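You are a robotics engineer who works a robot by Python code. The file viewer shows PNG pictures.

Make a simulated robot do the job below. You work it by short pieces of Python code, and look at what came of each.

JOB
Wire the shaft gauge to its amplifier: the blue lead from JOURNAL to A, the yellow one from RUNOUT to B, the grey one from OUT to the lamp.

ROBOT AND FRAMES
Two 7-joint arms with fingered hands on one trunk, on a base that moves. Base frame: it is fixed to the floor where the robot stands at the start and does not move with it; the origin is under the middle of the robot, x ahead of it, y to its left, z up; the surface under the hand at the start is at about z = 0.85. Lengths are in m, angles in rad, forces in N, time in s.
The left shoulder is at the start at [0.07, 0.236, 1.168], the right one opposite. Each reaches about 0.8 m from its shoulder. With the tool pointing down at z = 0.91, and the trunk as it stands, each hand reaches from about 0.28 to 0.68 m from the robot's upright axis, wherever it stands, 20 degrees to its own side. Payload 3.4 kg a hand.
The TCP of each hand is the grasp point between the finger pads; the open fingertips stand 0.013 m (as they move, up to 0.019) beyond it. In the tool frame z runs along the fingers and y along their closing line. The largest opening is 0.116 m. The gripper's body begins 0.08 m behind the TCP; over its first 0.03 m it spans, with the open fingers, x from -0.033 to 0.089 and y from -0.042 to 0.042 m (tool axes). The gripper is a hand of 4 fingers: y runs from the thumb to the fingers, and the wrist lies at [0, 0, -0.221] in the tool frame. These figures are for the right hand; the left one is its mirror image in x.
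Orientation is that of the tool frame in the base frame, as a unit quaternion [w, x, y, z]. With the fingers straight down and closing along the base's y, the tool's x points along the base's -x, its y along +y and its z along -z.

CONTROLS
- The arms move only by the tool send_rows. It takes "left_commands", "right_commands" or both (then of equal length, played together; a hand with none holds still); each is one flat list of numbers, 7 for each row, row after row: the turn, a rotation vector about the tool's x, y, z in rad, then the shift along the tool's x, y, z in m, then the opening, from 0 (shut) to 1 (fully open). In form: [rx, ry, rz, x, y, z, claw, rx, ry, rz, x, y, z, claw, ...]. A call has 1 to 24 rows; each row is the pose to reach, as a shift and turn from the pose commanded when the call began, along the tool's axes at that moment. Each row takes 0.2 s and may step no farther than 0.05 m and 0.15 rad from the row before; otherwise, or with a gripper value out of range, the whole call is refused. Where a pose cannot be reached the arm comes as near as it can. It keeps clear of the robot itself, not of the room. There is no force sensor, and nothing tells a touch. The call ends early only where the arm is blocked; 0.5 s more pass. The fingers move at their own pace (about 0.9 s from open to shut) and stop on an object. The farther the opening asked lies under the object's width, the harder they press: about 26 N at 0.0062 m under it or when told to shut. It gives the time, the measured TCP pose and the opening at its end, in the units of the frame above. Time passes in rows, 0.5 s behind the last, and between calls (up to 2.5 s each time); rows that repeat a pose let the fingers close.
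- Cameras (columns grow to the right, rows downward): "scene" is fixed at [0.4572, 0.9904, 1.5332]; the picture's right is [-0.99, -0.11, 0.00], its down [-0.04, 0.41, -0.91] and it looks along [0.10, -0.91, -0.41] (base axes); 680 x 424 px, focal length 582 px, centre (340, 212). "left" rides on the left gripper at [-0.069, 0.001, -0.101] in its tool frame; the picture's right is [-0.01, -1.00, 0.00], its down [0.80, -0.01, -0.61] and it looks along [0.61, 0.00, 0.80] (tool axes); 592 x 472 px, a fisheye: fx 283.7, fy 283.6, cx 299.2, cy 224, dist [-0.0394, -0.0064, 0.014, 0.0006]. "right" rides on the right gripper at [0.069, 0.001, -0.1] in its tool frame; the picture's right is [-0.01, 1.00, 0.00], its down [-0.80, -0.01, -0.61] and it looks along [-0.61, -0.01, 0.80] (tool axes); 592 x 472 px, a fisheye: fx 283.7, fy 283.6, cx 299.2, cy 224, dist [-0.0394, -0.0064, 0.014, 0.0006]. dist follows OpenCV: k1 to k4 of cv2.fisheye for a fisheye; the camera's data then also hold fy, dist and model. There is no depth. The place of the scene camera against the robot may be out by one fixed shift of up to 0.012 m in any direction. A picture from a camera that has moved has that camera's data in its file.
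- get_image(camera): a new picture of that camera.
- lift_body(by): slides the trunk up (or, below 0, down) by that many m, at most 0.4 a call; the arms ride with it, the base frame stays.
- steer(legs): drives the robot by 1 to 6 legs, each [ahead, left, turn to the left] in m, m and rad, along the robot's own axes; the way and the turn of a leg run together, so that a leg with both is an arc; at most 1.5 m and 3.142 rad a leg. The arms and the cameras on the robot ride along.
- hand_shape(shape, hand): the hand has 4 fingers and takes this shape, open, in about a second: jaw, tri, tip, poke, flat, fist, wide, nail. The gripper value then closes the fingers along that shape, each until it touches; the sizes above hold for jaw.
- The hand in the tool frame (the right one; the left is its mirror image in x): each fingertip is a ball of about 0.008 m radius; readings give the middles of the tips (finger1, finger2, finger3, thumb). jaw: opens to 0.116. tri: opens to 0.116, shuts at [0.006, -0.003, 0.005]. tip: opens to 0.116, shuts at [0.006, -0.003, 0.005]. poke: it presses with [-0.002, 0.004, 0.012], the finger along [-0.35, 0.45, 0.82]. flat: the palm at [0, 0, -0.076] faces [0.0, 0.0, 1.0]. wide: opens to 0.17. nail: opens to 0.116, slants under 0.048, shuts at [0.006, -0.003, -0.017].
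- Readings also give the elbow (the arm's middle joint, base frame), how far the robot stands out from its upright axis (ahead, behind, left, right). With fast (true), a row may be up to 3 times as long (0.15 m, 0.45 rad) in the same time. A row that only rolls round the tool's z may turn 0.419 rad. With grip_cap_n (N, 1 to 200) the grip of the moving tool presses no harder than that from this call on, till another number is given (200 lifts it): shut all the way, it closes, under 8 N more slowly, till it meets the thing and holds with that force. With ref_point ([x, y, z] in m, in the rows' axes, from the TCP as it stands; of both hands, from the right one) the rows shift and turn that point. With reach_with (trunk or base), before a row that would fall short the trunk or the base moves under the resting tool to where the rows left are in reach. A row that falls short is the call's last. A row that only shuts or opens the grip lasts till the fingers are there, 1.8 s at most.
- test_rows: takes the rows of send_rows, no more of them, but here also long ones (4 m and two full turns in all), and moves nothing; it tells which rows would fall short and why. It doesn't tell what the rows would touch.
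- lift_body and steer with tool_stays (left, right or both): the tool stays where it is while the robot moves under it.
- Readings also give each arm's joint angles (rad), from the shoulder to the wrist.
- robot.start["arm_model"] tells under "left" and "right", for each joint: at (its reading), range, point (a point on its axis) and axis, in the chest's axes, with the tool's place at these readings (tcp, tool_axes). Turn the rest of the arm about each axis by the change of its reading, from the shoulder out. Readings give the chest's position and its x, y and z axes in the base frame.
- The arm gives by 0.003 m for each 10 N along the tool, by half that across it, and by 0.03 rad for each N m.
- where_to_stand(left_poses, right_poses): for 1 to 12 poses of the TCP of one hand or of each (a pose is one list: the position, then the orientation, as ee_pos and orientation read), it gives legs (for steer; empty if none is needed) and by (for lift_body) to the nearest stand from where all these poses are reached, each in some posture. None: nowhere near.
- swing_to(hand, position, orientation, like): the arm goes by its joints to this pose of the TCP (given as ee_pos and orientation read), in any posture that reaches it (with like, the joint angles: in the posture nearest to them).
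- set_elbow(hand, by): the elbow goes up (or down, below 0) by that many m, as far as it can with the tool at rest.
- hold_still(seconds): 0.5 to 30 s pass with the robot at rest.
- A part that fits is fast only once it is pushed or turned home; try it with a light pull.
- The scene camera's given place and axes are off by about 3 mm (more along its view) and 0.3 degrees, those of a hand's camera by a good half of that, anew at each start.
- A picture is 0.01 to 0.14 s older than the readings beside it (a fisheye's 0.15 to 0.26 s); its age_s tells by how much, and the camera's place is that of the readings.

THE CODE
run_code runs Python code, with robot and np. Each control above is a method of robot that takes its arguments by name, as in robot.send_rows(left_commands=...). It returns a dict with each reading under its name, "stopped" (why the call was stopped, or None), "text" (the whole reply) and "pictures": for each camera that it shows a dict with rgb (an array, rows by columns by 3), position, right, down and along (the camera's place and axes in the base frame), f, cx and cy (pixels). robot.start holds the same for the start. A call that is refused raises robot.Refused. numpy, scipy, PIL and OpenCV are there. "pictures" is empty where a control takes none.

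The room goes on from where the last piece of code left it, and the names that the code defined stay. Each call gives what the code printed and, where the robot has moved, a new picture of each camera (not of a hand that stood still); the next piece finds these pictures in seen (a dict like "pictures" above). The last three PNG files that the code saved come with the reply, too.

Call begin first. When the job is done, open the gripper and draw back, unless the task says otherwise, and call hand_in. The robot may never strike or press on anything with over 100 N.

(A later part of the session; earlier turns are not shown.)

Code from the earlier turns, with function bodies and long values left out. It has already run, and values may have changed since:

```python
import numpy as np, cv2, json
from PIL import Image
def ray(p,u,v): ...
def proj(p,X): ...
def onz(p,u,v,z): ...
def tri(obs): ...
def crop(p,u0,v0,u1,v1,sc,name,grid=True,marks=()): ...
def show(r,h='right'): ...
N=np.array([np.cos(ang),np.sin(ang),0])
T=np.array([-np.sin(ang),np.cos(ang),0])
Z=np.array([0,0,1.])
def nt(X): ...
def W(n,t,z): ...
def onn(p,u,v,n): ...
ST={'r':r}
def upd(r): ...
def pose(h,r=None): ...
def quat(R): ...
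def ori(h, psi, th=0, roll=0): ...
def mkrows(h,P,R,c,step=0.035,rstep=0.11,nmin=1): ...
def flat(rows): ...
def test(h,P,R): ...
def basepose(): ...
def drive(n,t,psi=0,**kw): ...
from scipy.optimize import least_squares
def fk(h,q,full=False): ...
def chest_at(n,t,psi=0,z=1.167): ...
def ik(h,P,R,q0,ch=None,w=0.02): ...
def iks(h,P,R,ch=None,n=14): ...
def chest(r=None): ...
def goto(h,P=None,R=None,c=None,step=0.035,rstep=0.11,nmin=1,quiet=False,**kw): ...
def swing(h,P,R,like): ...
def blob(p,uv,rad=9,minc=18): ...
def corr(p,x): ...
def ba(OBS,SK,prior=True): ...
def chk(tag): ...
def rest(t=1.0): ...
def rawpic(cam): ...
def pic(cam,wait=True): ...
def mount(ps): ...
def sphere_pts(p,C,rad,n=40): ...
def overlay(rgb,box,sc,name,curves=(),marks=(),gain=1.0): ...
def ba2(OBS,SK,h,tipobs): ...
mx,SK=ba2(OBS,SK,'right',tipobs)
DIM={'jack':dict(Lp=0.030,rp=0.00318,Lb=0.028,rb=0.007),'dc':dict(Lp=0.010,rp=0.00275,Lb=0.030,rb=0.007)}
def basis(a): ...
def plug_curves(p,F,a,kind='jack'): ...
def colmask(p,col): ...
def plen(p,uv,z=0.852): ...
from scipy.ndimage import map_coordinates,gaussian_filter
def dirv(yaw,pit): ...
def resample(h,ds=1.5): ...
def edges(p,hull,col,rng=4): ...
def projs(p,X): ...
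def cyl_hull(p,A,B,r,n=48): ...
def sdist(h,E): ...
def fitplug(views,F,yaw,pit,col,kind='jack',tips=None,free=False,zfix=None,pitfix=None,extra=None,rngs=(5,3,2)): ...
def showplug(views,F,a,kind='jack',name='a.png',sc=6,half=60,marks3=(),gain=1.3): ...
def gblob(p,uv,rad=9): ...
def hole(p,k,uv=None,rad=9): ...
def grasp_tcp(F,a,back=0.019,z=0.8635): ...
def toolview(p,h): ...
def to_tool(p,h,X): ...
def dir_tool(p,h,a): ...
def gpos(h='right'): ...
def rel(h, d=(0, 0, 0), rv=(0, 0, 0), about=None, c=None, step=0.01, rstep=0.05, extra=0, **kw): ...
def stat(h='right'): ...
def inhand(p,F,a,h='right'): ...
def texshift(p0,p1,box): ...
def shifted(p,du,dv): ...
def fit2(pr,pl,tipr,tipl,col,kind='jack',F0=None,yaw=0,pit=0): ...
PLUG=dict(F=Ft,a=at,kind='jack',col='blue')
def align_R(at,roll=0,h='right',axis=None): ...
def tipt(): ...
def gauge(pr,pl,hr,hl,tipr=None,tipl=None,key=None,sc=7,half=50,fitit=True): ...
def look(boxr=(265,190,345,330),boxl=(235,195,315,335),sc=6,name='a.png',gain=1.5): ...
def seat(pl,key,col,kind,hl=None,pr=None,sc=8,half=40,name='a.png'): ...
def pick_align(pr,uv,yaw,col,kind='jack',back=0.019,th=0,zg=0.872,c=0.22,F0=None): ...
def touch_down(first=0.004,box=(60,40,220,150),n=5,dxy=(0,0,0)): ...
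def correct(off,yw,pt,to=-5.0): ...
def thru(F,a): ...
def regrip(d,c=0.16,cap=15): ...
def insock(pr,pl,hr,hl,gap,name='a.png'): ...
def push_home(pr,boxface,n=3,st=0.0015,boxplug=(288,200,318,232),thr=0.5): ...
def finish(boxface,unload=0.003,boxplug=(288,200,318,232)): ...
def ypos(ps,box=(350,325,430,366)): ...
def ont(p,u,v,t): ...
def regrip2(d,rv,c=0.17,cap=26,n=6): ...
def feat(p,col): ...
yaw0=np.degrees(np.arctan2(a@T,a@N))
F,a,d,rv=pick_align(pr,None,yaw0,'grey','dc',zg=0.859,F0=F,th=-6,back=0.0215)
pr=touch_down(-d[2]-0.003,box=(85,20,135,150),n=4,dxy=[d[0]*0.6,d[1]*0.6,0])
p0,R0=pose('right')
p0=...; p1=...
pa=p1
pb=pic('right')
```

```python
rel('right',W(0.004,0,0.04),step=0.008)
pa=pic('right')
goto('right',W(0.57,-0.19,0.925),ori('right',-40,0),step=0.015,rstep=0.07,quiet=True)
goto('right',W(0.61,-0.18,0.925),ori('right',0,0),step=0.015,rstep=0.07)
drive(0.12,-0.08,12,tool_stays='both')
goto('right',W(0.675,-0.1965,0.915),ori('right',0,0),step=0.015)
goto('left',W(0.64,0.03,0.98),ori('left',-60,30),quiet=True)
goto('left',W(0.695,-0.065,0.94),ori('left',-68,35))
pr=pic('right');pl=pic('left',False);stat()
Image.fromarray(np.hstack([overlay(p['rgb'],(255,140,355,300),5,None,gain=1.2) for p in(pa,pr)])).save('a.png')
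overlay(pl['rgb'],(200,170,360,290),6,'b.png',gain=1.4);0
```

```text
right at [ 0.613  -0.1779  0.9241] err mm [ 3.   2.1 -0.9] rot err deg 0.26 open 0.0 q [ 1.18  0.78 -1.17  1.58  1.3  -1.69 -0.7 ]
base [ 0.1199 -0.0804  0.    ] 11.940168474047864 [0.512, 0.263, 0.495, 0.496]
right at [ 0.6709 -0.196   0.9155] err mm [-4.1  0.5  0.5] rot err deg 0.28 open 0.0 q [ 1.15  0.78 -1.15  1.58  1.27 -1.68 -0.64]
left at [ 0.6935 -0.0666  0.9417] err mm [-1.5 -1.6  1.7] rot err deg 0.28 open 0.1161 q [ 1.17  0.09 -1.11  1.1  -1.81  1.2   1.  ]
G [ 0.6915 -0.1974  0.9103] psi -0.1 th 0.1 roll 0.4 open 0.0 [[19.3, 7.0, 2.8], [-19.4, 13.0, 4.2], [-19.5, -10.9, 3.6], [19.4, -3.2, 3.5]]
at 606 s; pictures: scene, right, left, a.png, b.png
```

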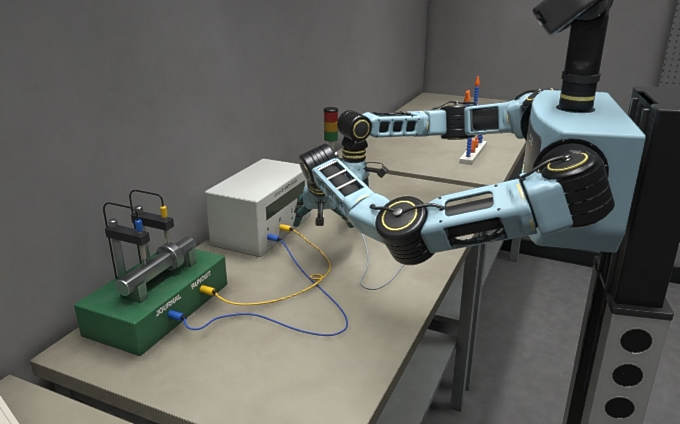

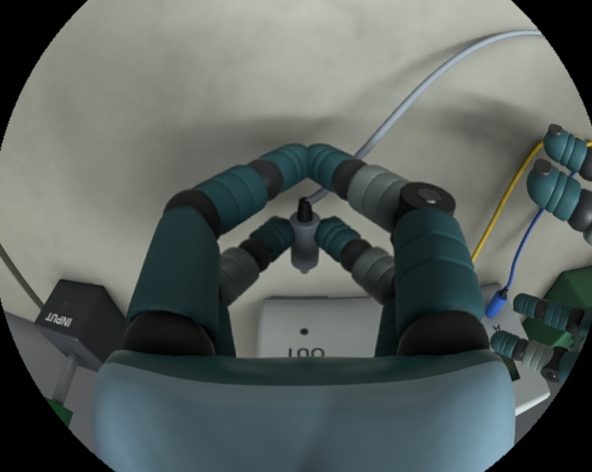

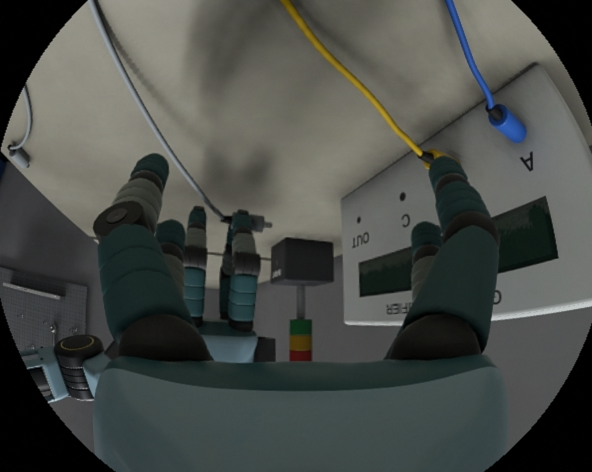

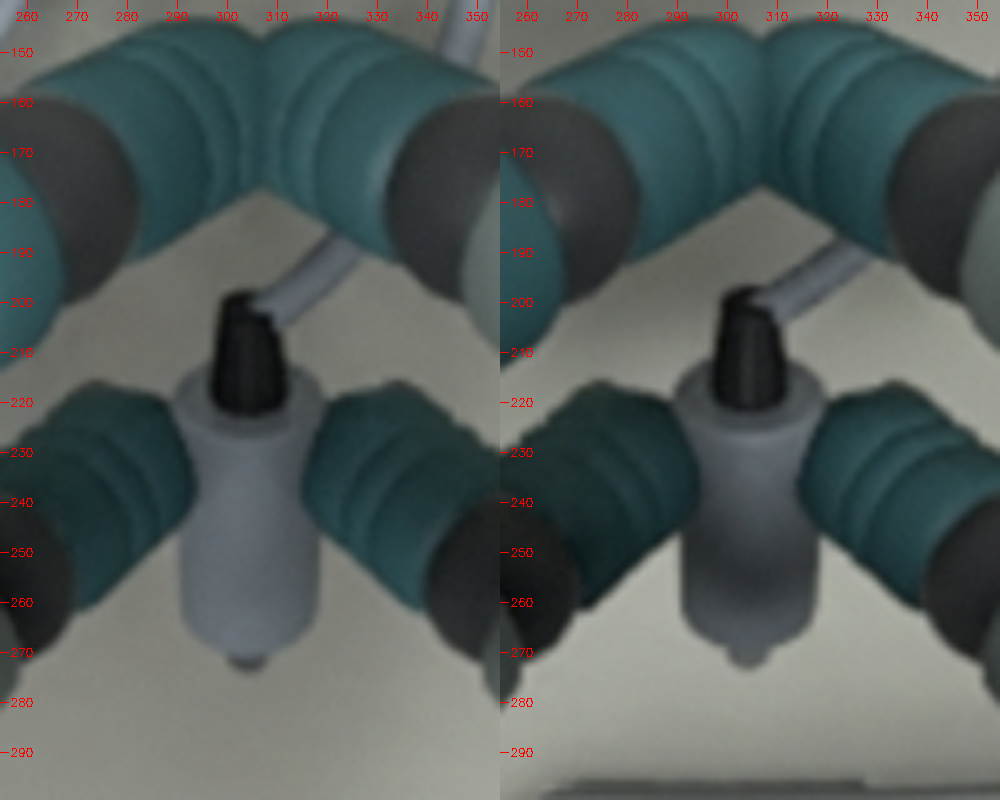

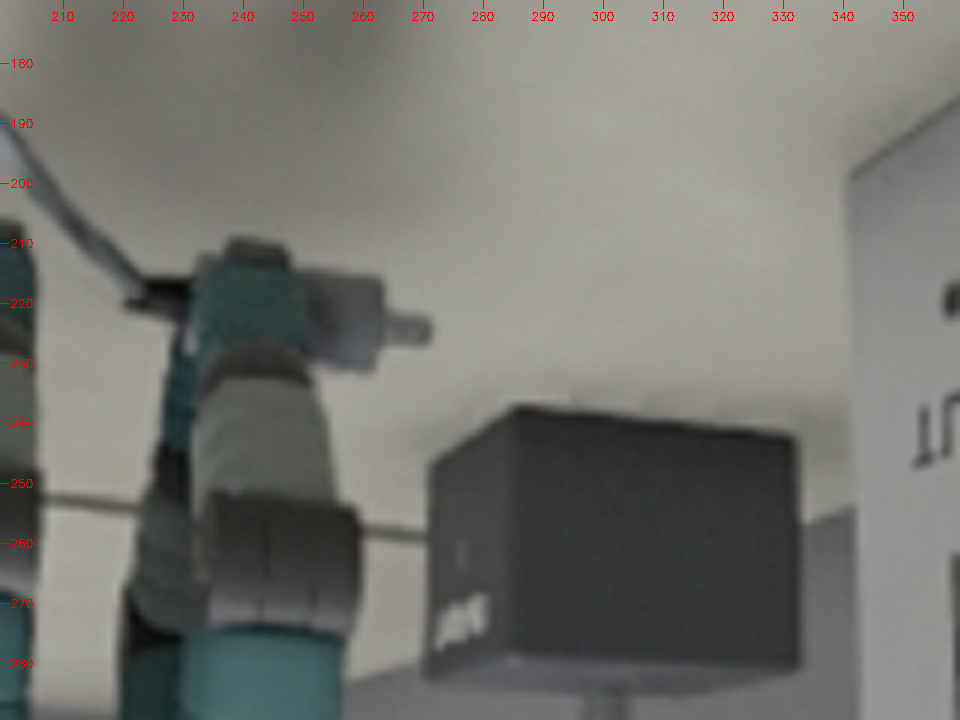

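```python
print('g2',nt(onz(pl,19,157,0.857)))
def fitpts(views,obs,F0,a0,kind='dc'):
    # obs: per view a list of (s, uv): point at s along the axis from the body front
    def f(x):
        a=dirv(x[3],x[4]);return np.concatenate([proj(p,x[:3]+a*s_)-np.array(uv) for p,o in zip(views,obs) for s_,uv in o])
    sol=least_squares(f,np.r_[F0,np.arctan2(a0@T,a0@N),np.arcsin(a0[2])],x_scale=[.001]*3+[.03,.03]);x=sol.x
    print('F',nt(x[:3]),'yaw %.1f pitch %.1f'%tuple(np.degrees(x[3:5])),'res',np.round(sol.fun,1));return x[:3],dirv(x[3],x[4])
tr,tl=np.array([304.2,268.3]),np.array([268.8,224.5])
X,e=tri([(pr,*tr),(pl,*tl)]);print(nt(X),e)
pr2=shifted(pr,*(tr-proj(pr,X)));pl2=shifted(pl,*(tl-proj(pl,X)))
F,a=fitpts([pr2,pl2],[[(0.00675,tr),(-0.0375,(303.7,200.3)),(-0.0275,(304.3,218.5))],[(0.00675,tl),(-0.0375,(221,218.3)),(0,(261.5,223.4))]],X-N*0.007,N)
showplug([pr2,pl2],F,a,'dc',half=55,sc=7)
Ft,at=inhand(pr2,F,a);PLUG.update(F=Ft,a=at)
Ri=align_R(PLUG['a'],roll=38);print('tool z',nt(Ri[:,2]))
Pi=SK['OUT']+N*0.014-Ri@tipt()
test('right',Pi,Ri)
```

```text
g2 [ 0.4205 -0.2229  0.857 ]
[ 0.7197 -0.1957  0.9075] [[0.1, -1.5], [0.6, 0.7]]
F [ 0.713  -0.1957  0.9073] yaw 0.2 pitch 0.5 res [ 0.   0.   0.2  0.3 -0.3 -0.2  0.1 -0.1 -0.6 -0.2  0.2  0.1]
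  pinch is 21.5 mm behind front; axis off the pinch (tool)  [-0.   0.7  4.5] axis in tool [-1.      0.007  -0.0062]
tool z [-0.0062  0.6157 -0.788 ]
every row is in reach
right fingertips at the last pose, as now bent (base frame): [[0.664, -0.423, 0.898], [0.701, -0.43, 0.902], [0.695, -0.448, 0.887], [0.661, -0.43, 0.892]]
at 606 s; pictures: scene, a.png
```

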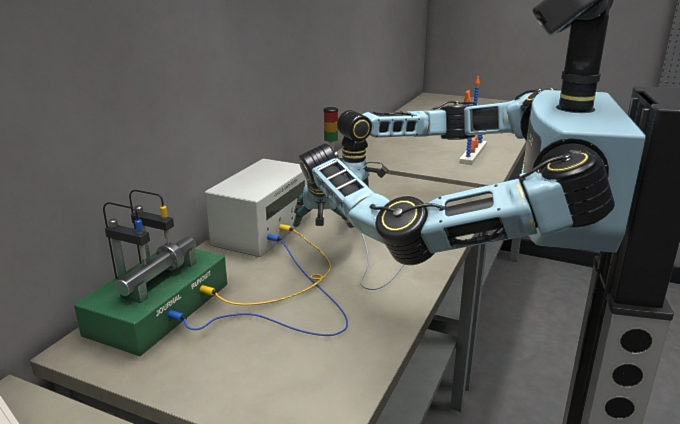

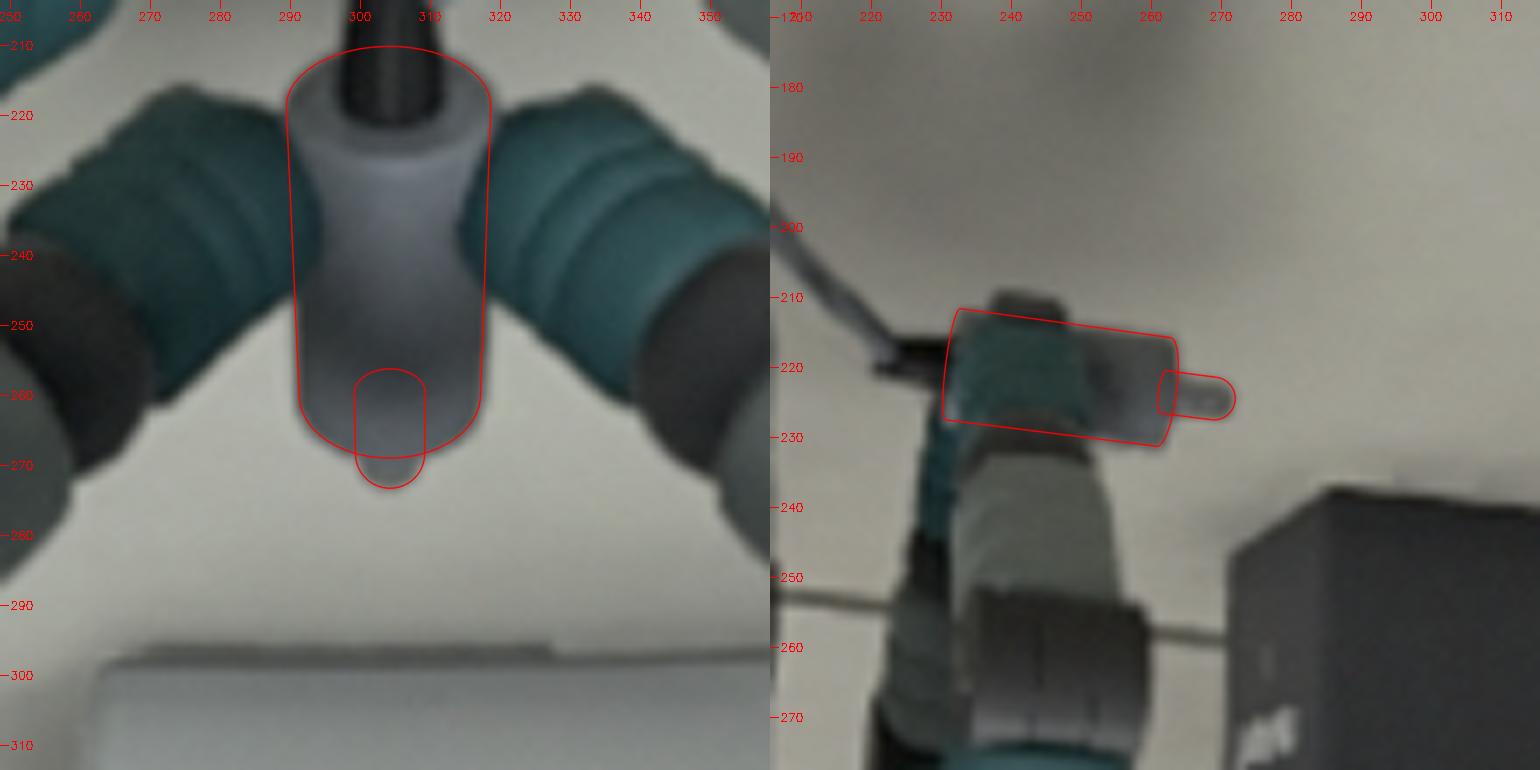

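```python
pl_g=pl
def g2chk():
    p=pic('left');sh=texshift(pl_g,p,(8,135,40,175));print('  g2 shift px',sh);return sh
tipW=pose('right')[0]+pose('right')[1]@tipt();tipE=SK['OUT']-N*0.018
ok=True
for f,ro in ((0.0,19),(0.1,38),(0.4,38),(0.7,38),(1.0,38)):
    Rr=align_R(PLUG['a'],roll=ro)
    goto('right',tipW+(tipE-tipW)*f-Rr@tipt(),Rr,step=0.006,rstep=0.05,quiet=True);sh=g2chk()
    if sh is None or sh[0]<-3: print('stop');ok=False;break
pr=pic('right');pl=pic('left',False);stat()
overlay(pr['rgb'],(250,190,360,330),6,'a.png',marks=[proj(pr,SK['OUT'])],gain=1.2)
overlay(pl['rgb'],(290,180,400,270),8,'b.png',marks=[proj(pl,SK['OUT'])],gain=1.3);0
```

```text
g2 shift px [-0.05 -0.04]
  g2 shift px [-0.52 -0.15]
  g2 shift px [-1.47 -0.25]
  g2 shift px [-3.09 -0.47]
stop
G [ 0.7437 -0.201   0.8988] psi -0.0 th -0.5 roll 38.2 open 0.0 [[19.6, 7.7, 5.2], [-19.9, 13.6, 5.4], [-19.5, -10.9, 3.6], [18.1, -3.3, 3.9]]
at 617 s; pictures: scene, right, a.png, b.png
```

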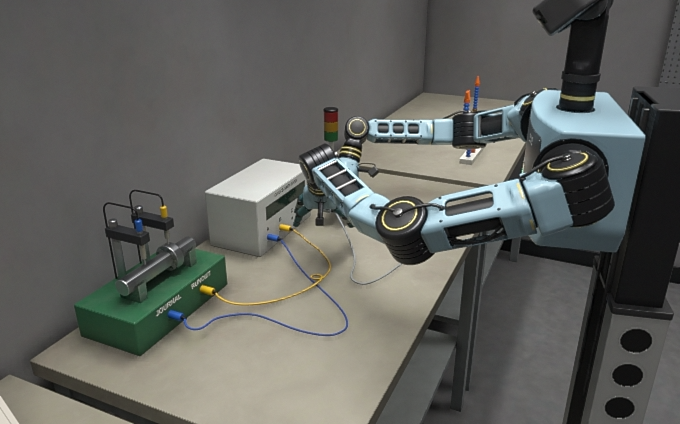

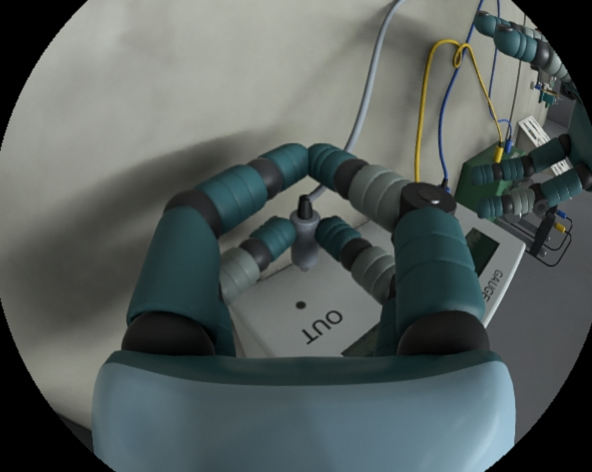

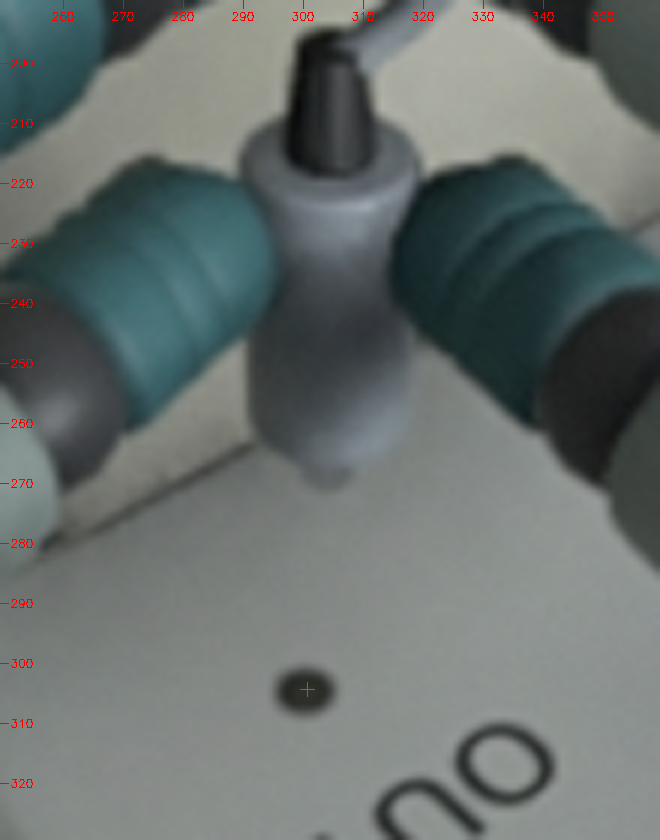

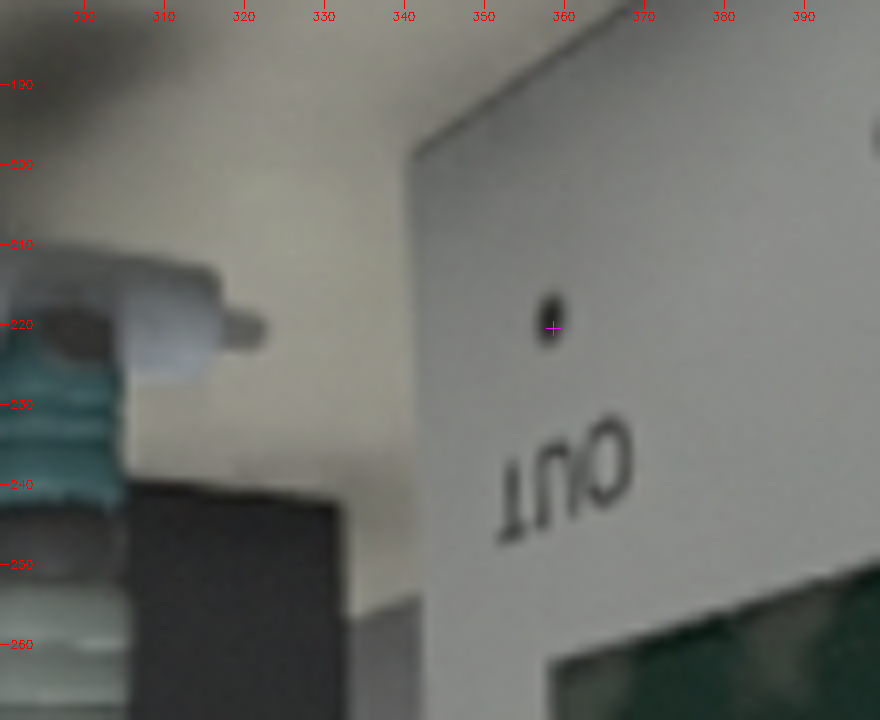

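```python
print('g2',nt(onz(pl,16,156.5,0.857)))
hr=hole(pr,'OUT');hl=hole(pl,'OUT',rad=7);print(hr,hl)
def gauge_pts(pr,pl,hr,hl,obs,name='a.png'):
    hr=np.array(hr,float);hl=np.array(hl,float);d=DIM['dc']
    H,e=tri([(pr,*hr),(pl,*hl)]);print('hole',nt(H),e)
    pr2=shifted(pr,*(hr-proj(pr,H)));pl2=shifted(pl,*(hl-proj(pl,H)))
    F,a=fitpts([pr2,pl2],obs,H-N*0.03,N)
    off=nt(F+a*d['Lp']-H)*1000;print('TIP minus hole',np.round(off,1))
    PLUG['F_last'],PLUG['a_last']=inhand(pr2,F,a)
    ims=[]
    for p in(pr2,pl2):
        c=proj(p,F).astype(int);u0,v0=c[0]-55,c[1]-65
        ims.append(overlay(p['rgb'],(u0,v0,u0+110,v0+115),7,None,plug_curves(p,F,a,'dc'),[proj(p,H)],1.4))
    Image.fromarray(np.hstack(ims)).save(name)
    return off,np.degrees(np.arctan2(a@T,a@N)),np.degrees(np.arcsin(a[2]))
off,yw,pt=gauge_pts(pr,pl,hr[0],hl[0],[[(0.00675,(304.2,266.5)),(-0.0375,(304.5,198.2)),(-0.0275,(304.6,216.5))],[(0.00675,(320.2,220.8)),(0,(314.3,220))]])
overlay(pl['rgb'],(0,60,140,220),5,'b.png',gain=1.3);0
```

```text
g2 [ 0.4157 -0.2222  0.857 ]
(array([300.3297, 304.7152]), np.float64(8.529354656206845)) (array([358.3291, 219.4423]), np.float64(4.384268456785362))
hole [ 0.8171 -0.1967  0.8893] [[-0.5, -0.7], [0.3, 0.5]]
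F [ 0.7658 -0.1984  0.8961] yaw -0.6 pitch 0.1 res [ 0.   0.1  0.1  0.3 -0.1 -0.3  0.1  0.  -0.1 -0.1]
TIP minus hole [-41.8  -1.9   6.8]
  pinch is 21.3 mm behind front; axis off the pinch (tool)  [-0.1  0.6  5.4] axis in tool [-0.9999 -0.0011 -0.015 ]
at 617 s; pictures: a.png, b.png
```

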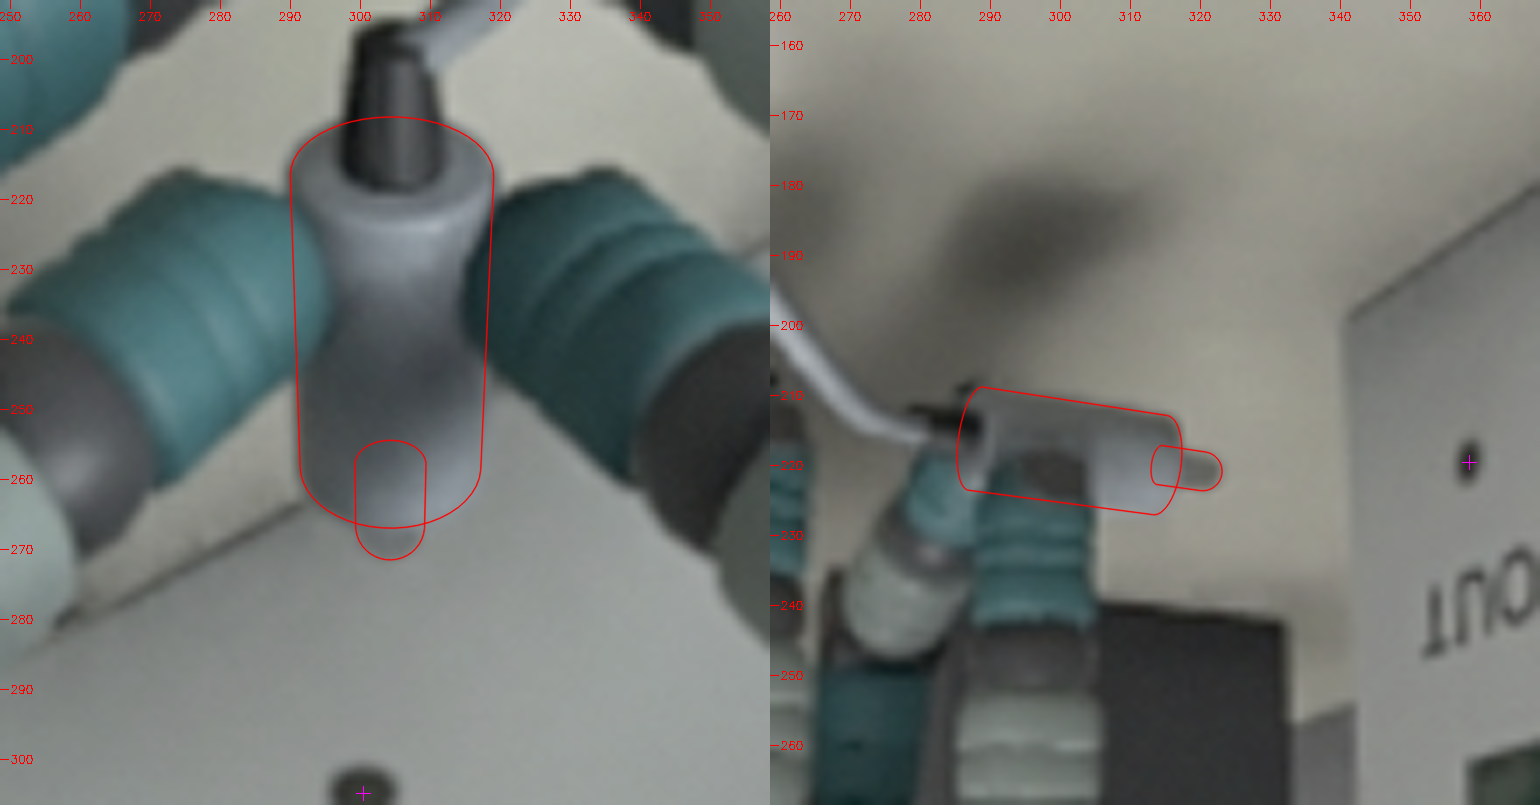

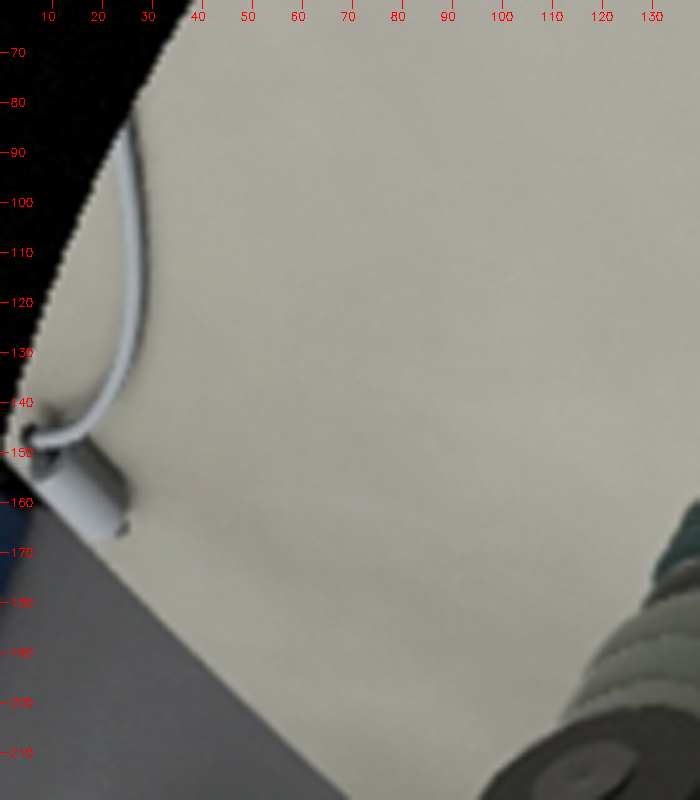

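```python
rest(2.0);p1=pic('right',False);l1=pic('left',False)
print('held',texshift(pr,p1,(292,190,318,228)),'g2',texshift(pl,l1,(6,135,36,172)),ST['r']['time_s'])
ps=pic('scene',False);crop(ps,320,190,480,310,6,'a.png')
```

```text
held [-0.  0.] g2 [ 0.02 -0.01] 619.4
at 619 s; pictures: scene, a.png
```

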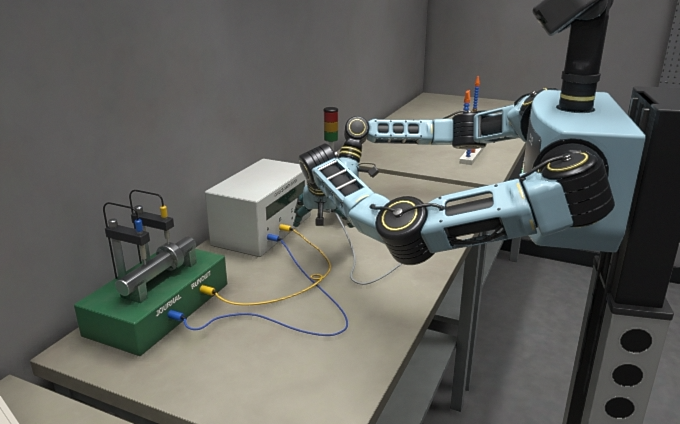

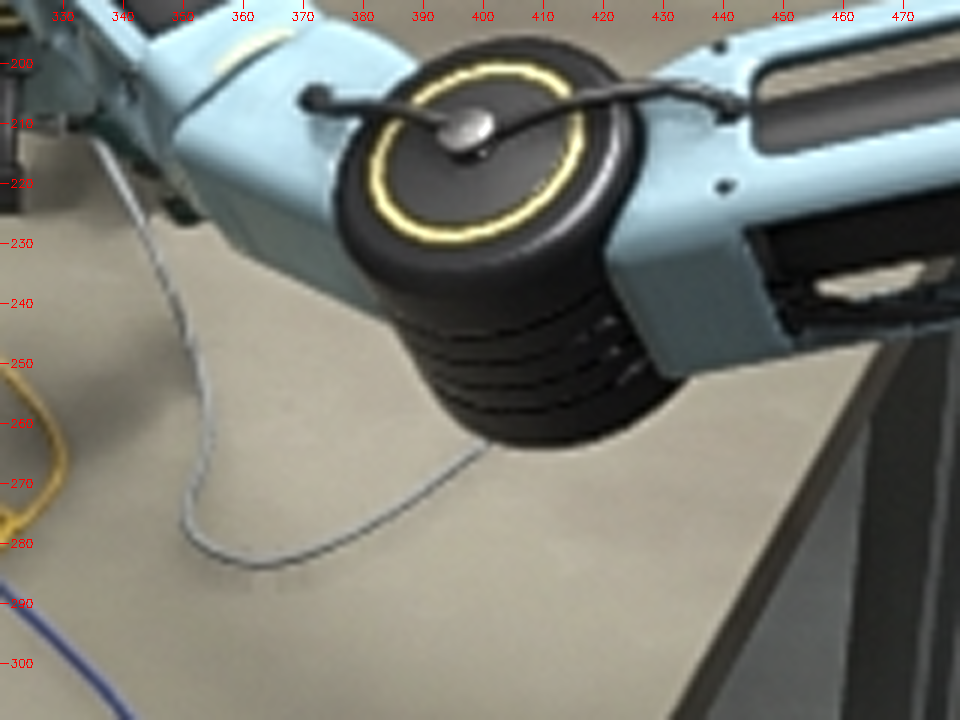

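```python
pl_g=l1;pr_g=p1
def g2chk():
    p=pic('left');sh=texshift(pl_g,p,(6,135,36,172));n=nt(onz(pl_g,16+sh[0],156.5+sh[1],0.857)) if sh is not None else None
    print('  g2 shift px',sh,n,'held',texshift(pr_g,pic('right',False),(292,190,318,228)));return n
tip=PLUG['F_last']+PLUG['a_last']*0.0095
rel('right',W(0.006,0.0019,-0.0068),Z*np.radians(0.5),about=tip,step=0.003);n=g2chk();done=6
while done<30 and n is not None and n[0]>0.406:
    rel('right',N*0.006,step=0.002);done+=6;n=g2chk()
print(done)
pr=pic('right',False);pl=pic('left',False);stat()
overlay(pl['rgb'],(0,60,140,220),5,'b.png',gain=1.3);0
```

```text
g2 shift px [0.02 0.01] [ 0.4157 -0.2222  0.857 ] held [-0.11 -0.14]
  g2 shift px [0.01 0.02] [ 0.4157 -0.2223  0.857 ] held [-0.1  -0.16]
  g2 shift px [0.03 0.01] [ 0.4157 -0.2222  0.857 ] held [-0.01 -0.11]
  g2 shift px [ 0.   -0.03] [ 0.4157 -0.2221  0.857 ] held [-0.1  -0.25]
  g2 shift px [-0.74 -0.18] [ 0.4146 -0.2219  0.857 ] held [-0.16 -0.27]
30
G [ 0.7747 -0.1988  0.8913] psi 0.5 th -0.6 roll 38.1 open 0.0 [[19.6, 7.7, 5.2], [-19.9, 13.6, 5.4], [-19.5, -10.9, 3.6], [18.1, -3.3, 3.9]]
at 630 s; pictures: scene, right, b.png
```

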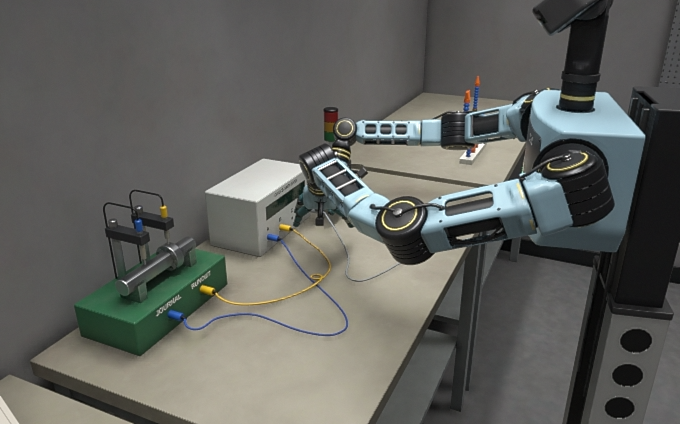

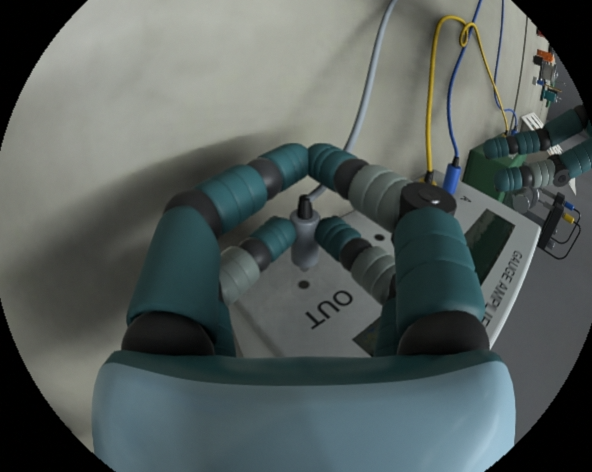

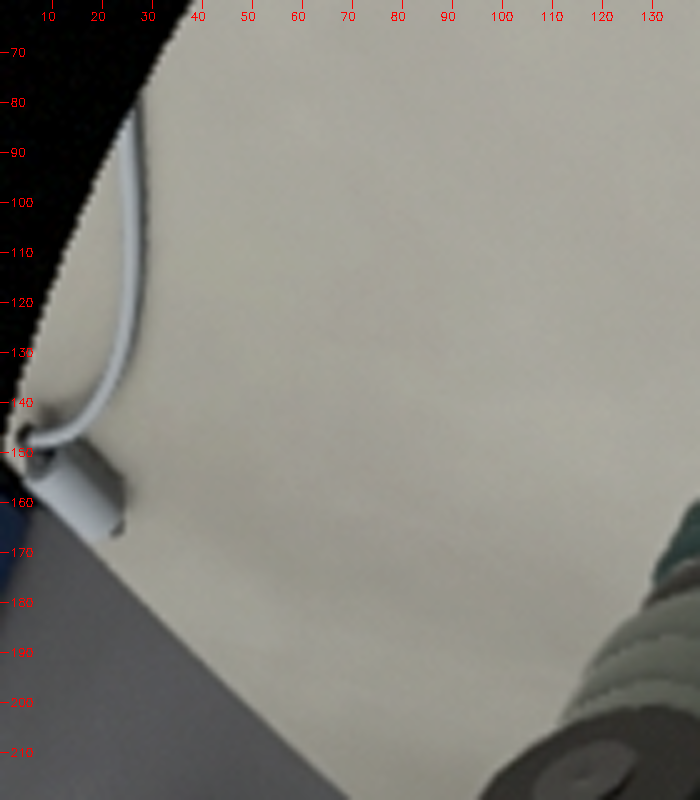

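```python
hr=hole(pr,'OUT',(304.2,284.5),rad=7);hl=hole(pl,'OUT',(358.3,219.4),rad=5);print(hr,hl)
a_=overlay(pr['rgb'],(270,225,340,305),10,None,gain=1.3);b_=overlay(pl['rgb'],(300,180,380,260),10,None,gain=1.3)
Image.fromarray(np.hstack([a_,b_])).save('b.png')
Image.fromarray(pl['rgb']).resize((1184,944),Image.LANCZOS).save('c.png')
```

```text
(array([303.352 , 284.2518]), np.float64(9.526710243291012)) (array([358.3384, 219.496 ]), np.float64(4.415572934693874))
at 630 s; pictures: b.png, c.png
```

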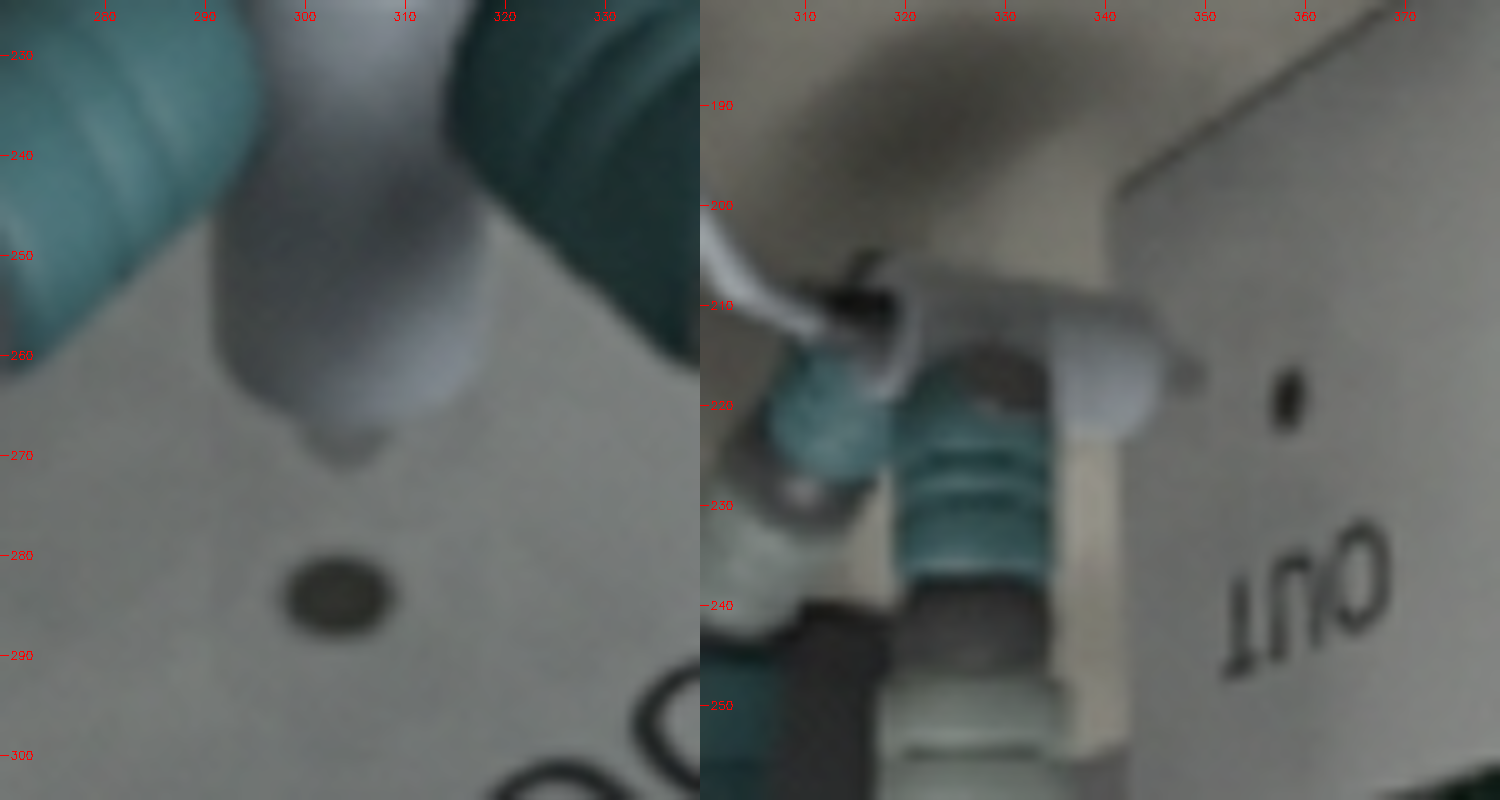

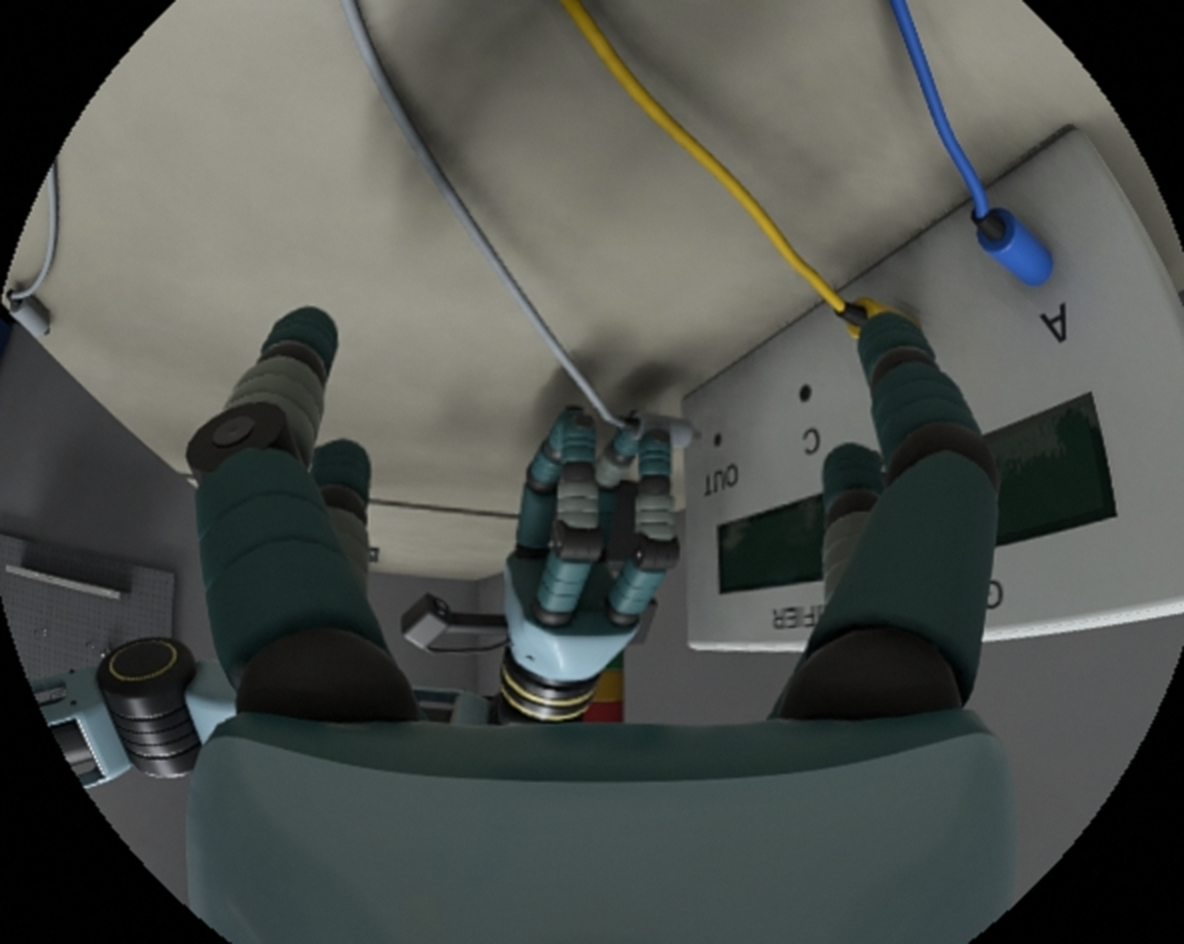

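```python
import inspect
tipR=(304.1,266.3);relR=(304.4,198.0);rearR=(304.5,216.3);tipL=(347.4,217.0);frontL=(342.3,216.2)
off,yw,pt=gauge_pts(pr,pl,hr[0],hl[0],[[(0.00675,tipR),(-0.0375,relR),(-0.0275,rearR)],[(0.00675,tipL),(0,frontL)]])
print(off,yw,pt)
```

```text
hole [ 0.817  -0.1963  0.8898] [[-0.9, -1.3], [0.5, 0.8]]
F [ 0.7962 -0.1953  0.8893] yaw -0.2 pitch -0.0 res [ 0.   0.1  0.1  0.3 -0.1 -0.3  0.2  0.  -0.2 -0. ]
TIP minus hole [-11.3   1.   -0.5]
  pinch is 21.3 mm behind front; axis off the pinch (tool)  [-0.1  0.4  6. ] axis in tool [-0.9999 -0.0024 -0.0156]
[-11.3034   0.9619  -0.5388] -0.17653593989675867 -0.03545701007111383
at 630 s; pictures: a.png
```

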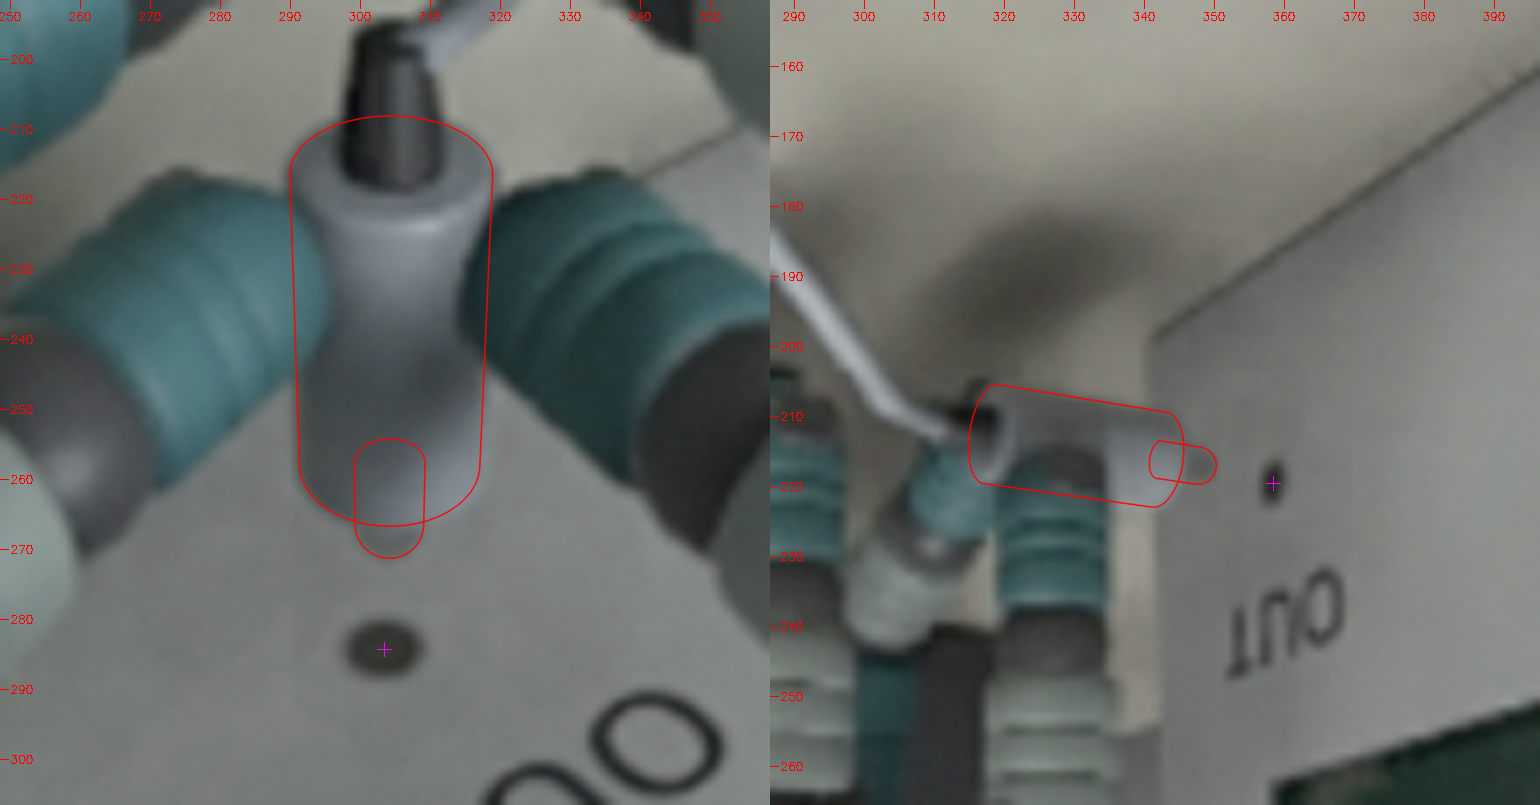

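```python
correct(off,0,0,to=-4.5)
pr,pl=look((270,225,340,305),(310,180,380,260),sc=10,gain=1.5)
print(hole(pr,'OUT',(303,275),7),hole(pl,'OUT',(358,219.5),5))
g2chk()
```

```text
G [ 0.781  -0.2005  0.8927] psi 0.5 th -0.6 roll 38.1 open 0.0 [[19.6, 7.7, 5.2], [-19.9, 13.6, 5.4], [-19.5, -10.9, 3.6], [18.1, -3.3, 3.9]]
(array([304.7075, 274.8244]), np.float64(9.496839235610958)) (array([358.0255, 219.5006]), np.float64(4.35209434584435))
  g2 shift px [-0.74 -0.16] [ 0.4146 -0.222   0.857 ] held [-0.15 -0.24]
at 633 s; pictures: scene, right, a.png
```

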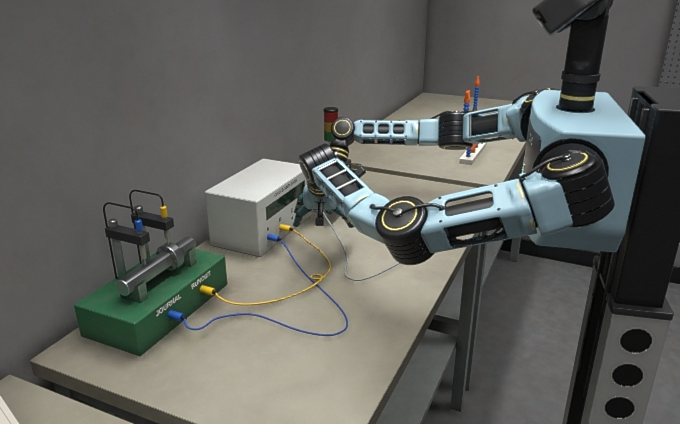

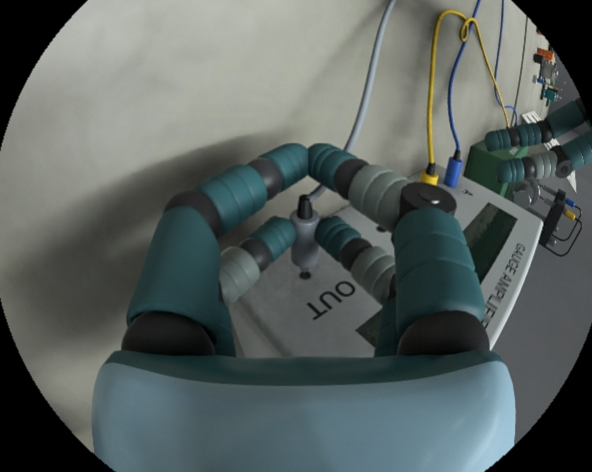

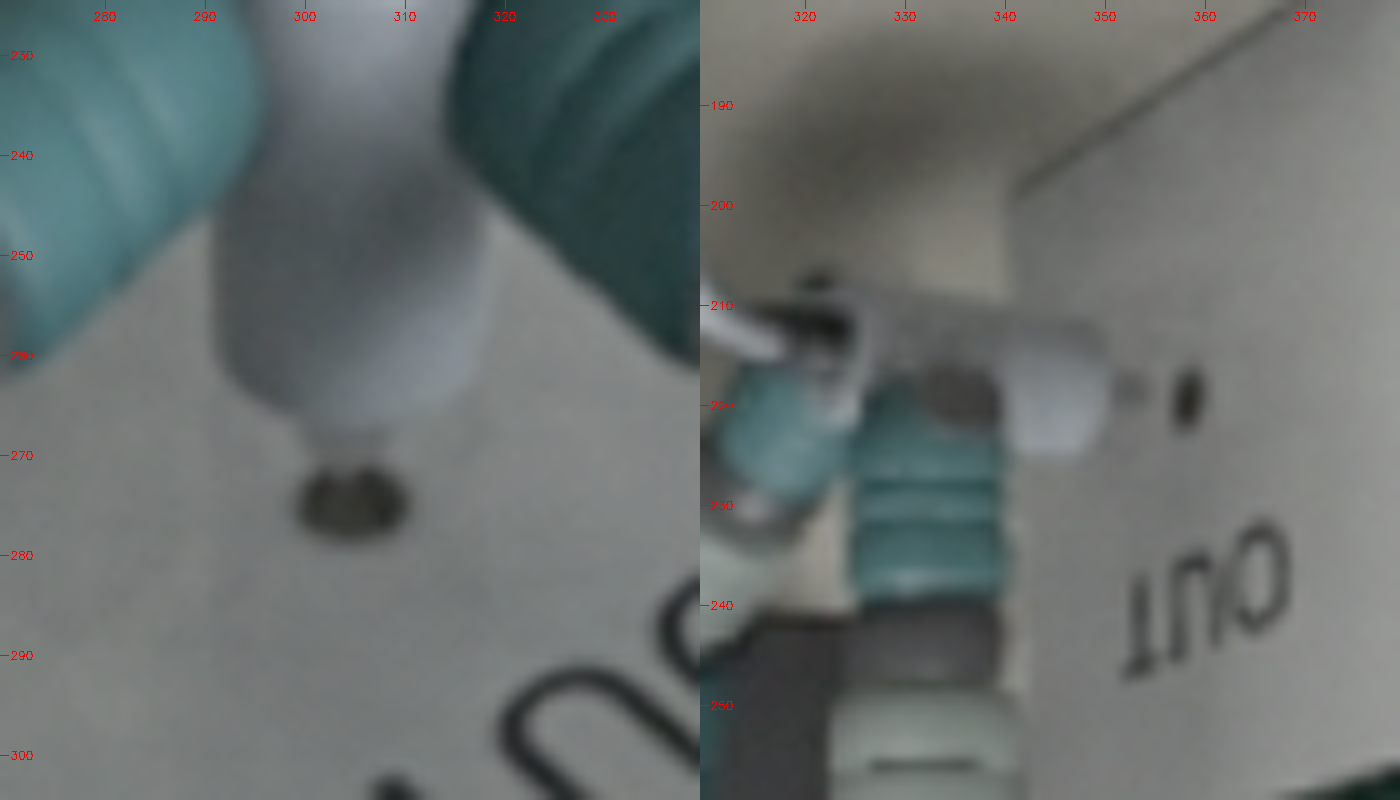

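```python
hr=(304.7,274.6);hl=(358.3,219.5)
off,yw,pt=gauge_pts(pr,pl,hr,hl,[[(0.00675,(304.0,266.2)),(-0.0375,(304.3,197.8)),(-0.0275,(304.4,216.1))],[(0.00675,(352.5,218.2)),(0,(347.3,217.4))]],name='b.png')
assert abs(off[1])<1 and abs(off[2])<1
correct(off,0,0,to=-2.5)
p0=pic('right')
rel('right',N*0.005,step=0.0015)
pr,pl=look((270,185,340,305),(300,180,380,260),sc=8,gain=1.5)
print('plug',texshift(p0,pr,(292,190,318,228)),'face',texshift(p0,pr,(305,275,350,310)))
```

```text
hole [ 0.817  -0.1964  0.8895] [[-0.7, -1.0], [0.4, 0.6]]
F [ 0.8033 -0.1966  0.8891] yaw -0.6 pitch 0.3 res [-0.1 -0.1  0.1  0.3 -0.1 -0.4  0.2  0.2  0.   0.1]
TIP minus hole [-4.2 -0.3 -0.4]
  pinch is 22.0 mm behind front; axis off the pinch (tool)  [-0.2  0.4  7. ] axis in tool [-0.9997 -0.0038 -0.0251]
G [ 0.7881 -0.1994  0.8931] psi 0.5 th -0.6 roll 38.1 open 0.0 [[18.5, 7.1, 4.9], [-19.0, 5.6, 1.5], [-18.9, -4.8, 1.8], [19.5, -3.8, 4.7]]
plug None face [ 15.07 -16.72]
at 637 s; pictures: scene, right, b.png, a.png
```

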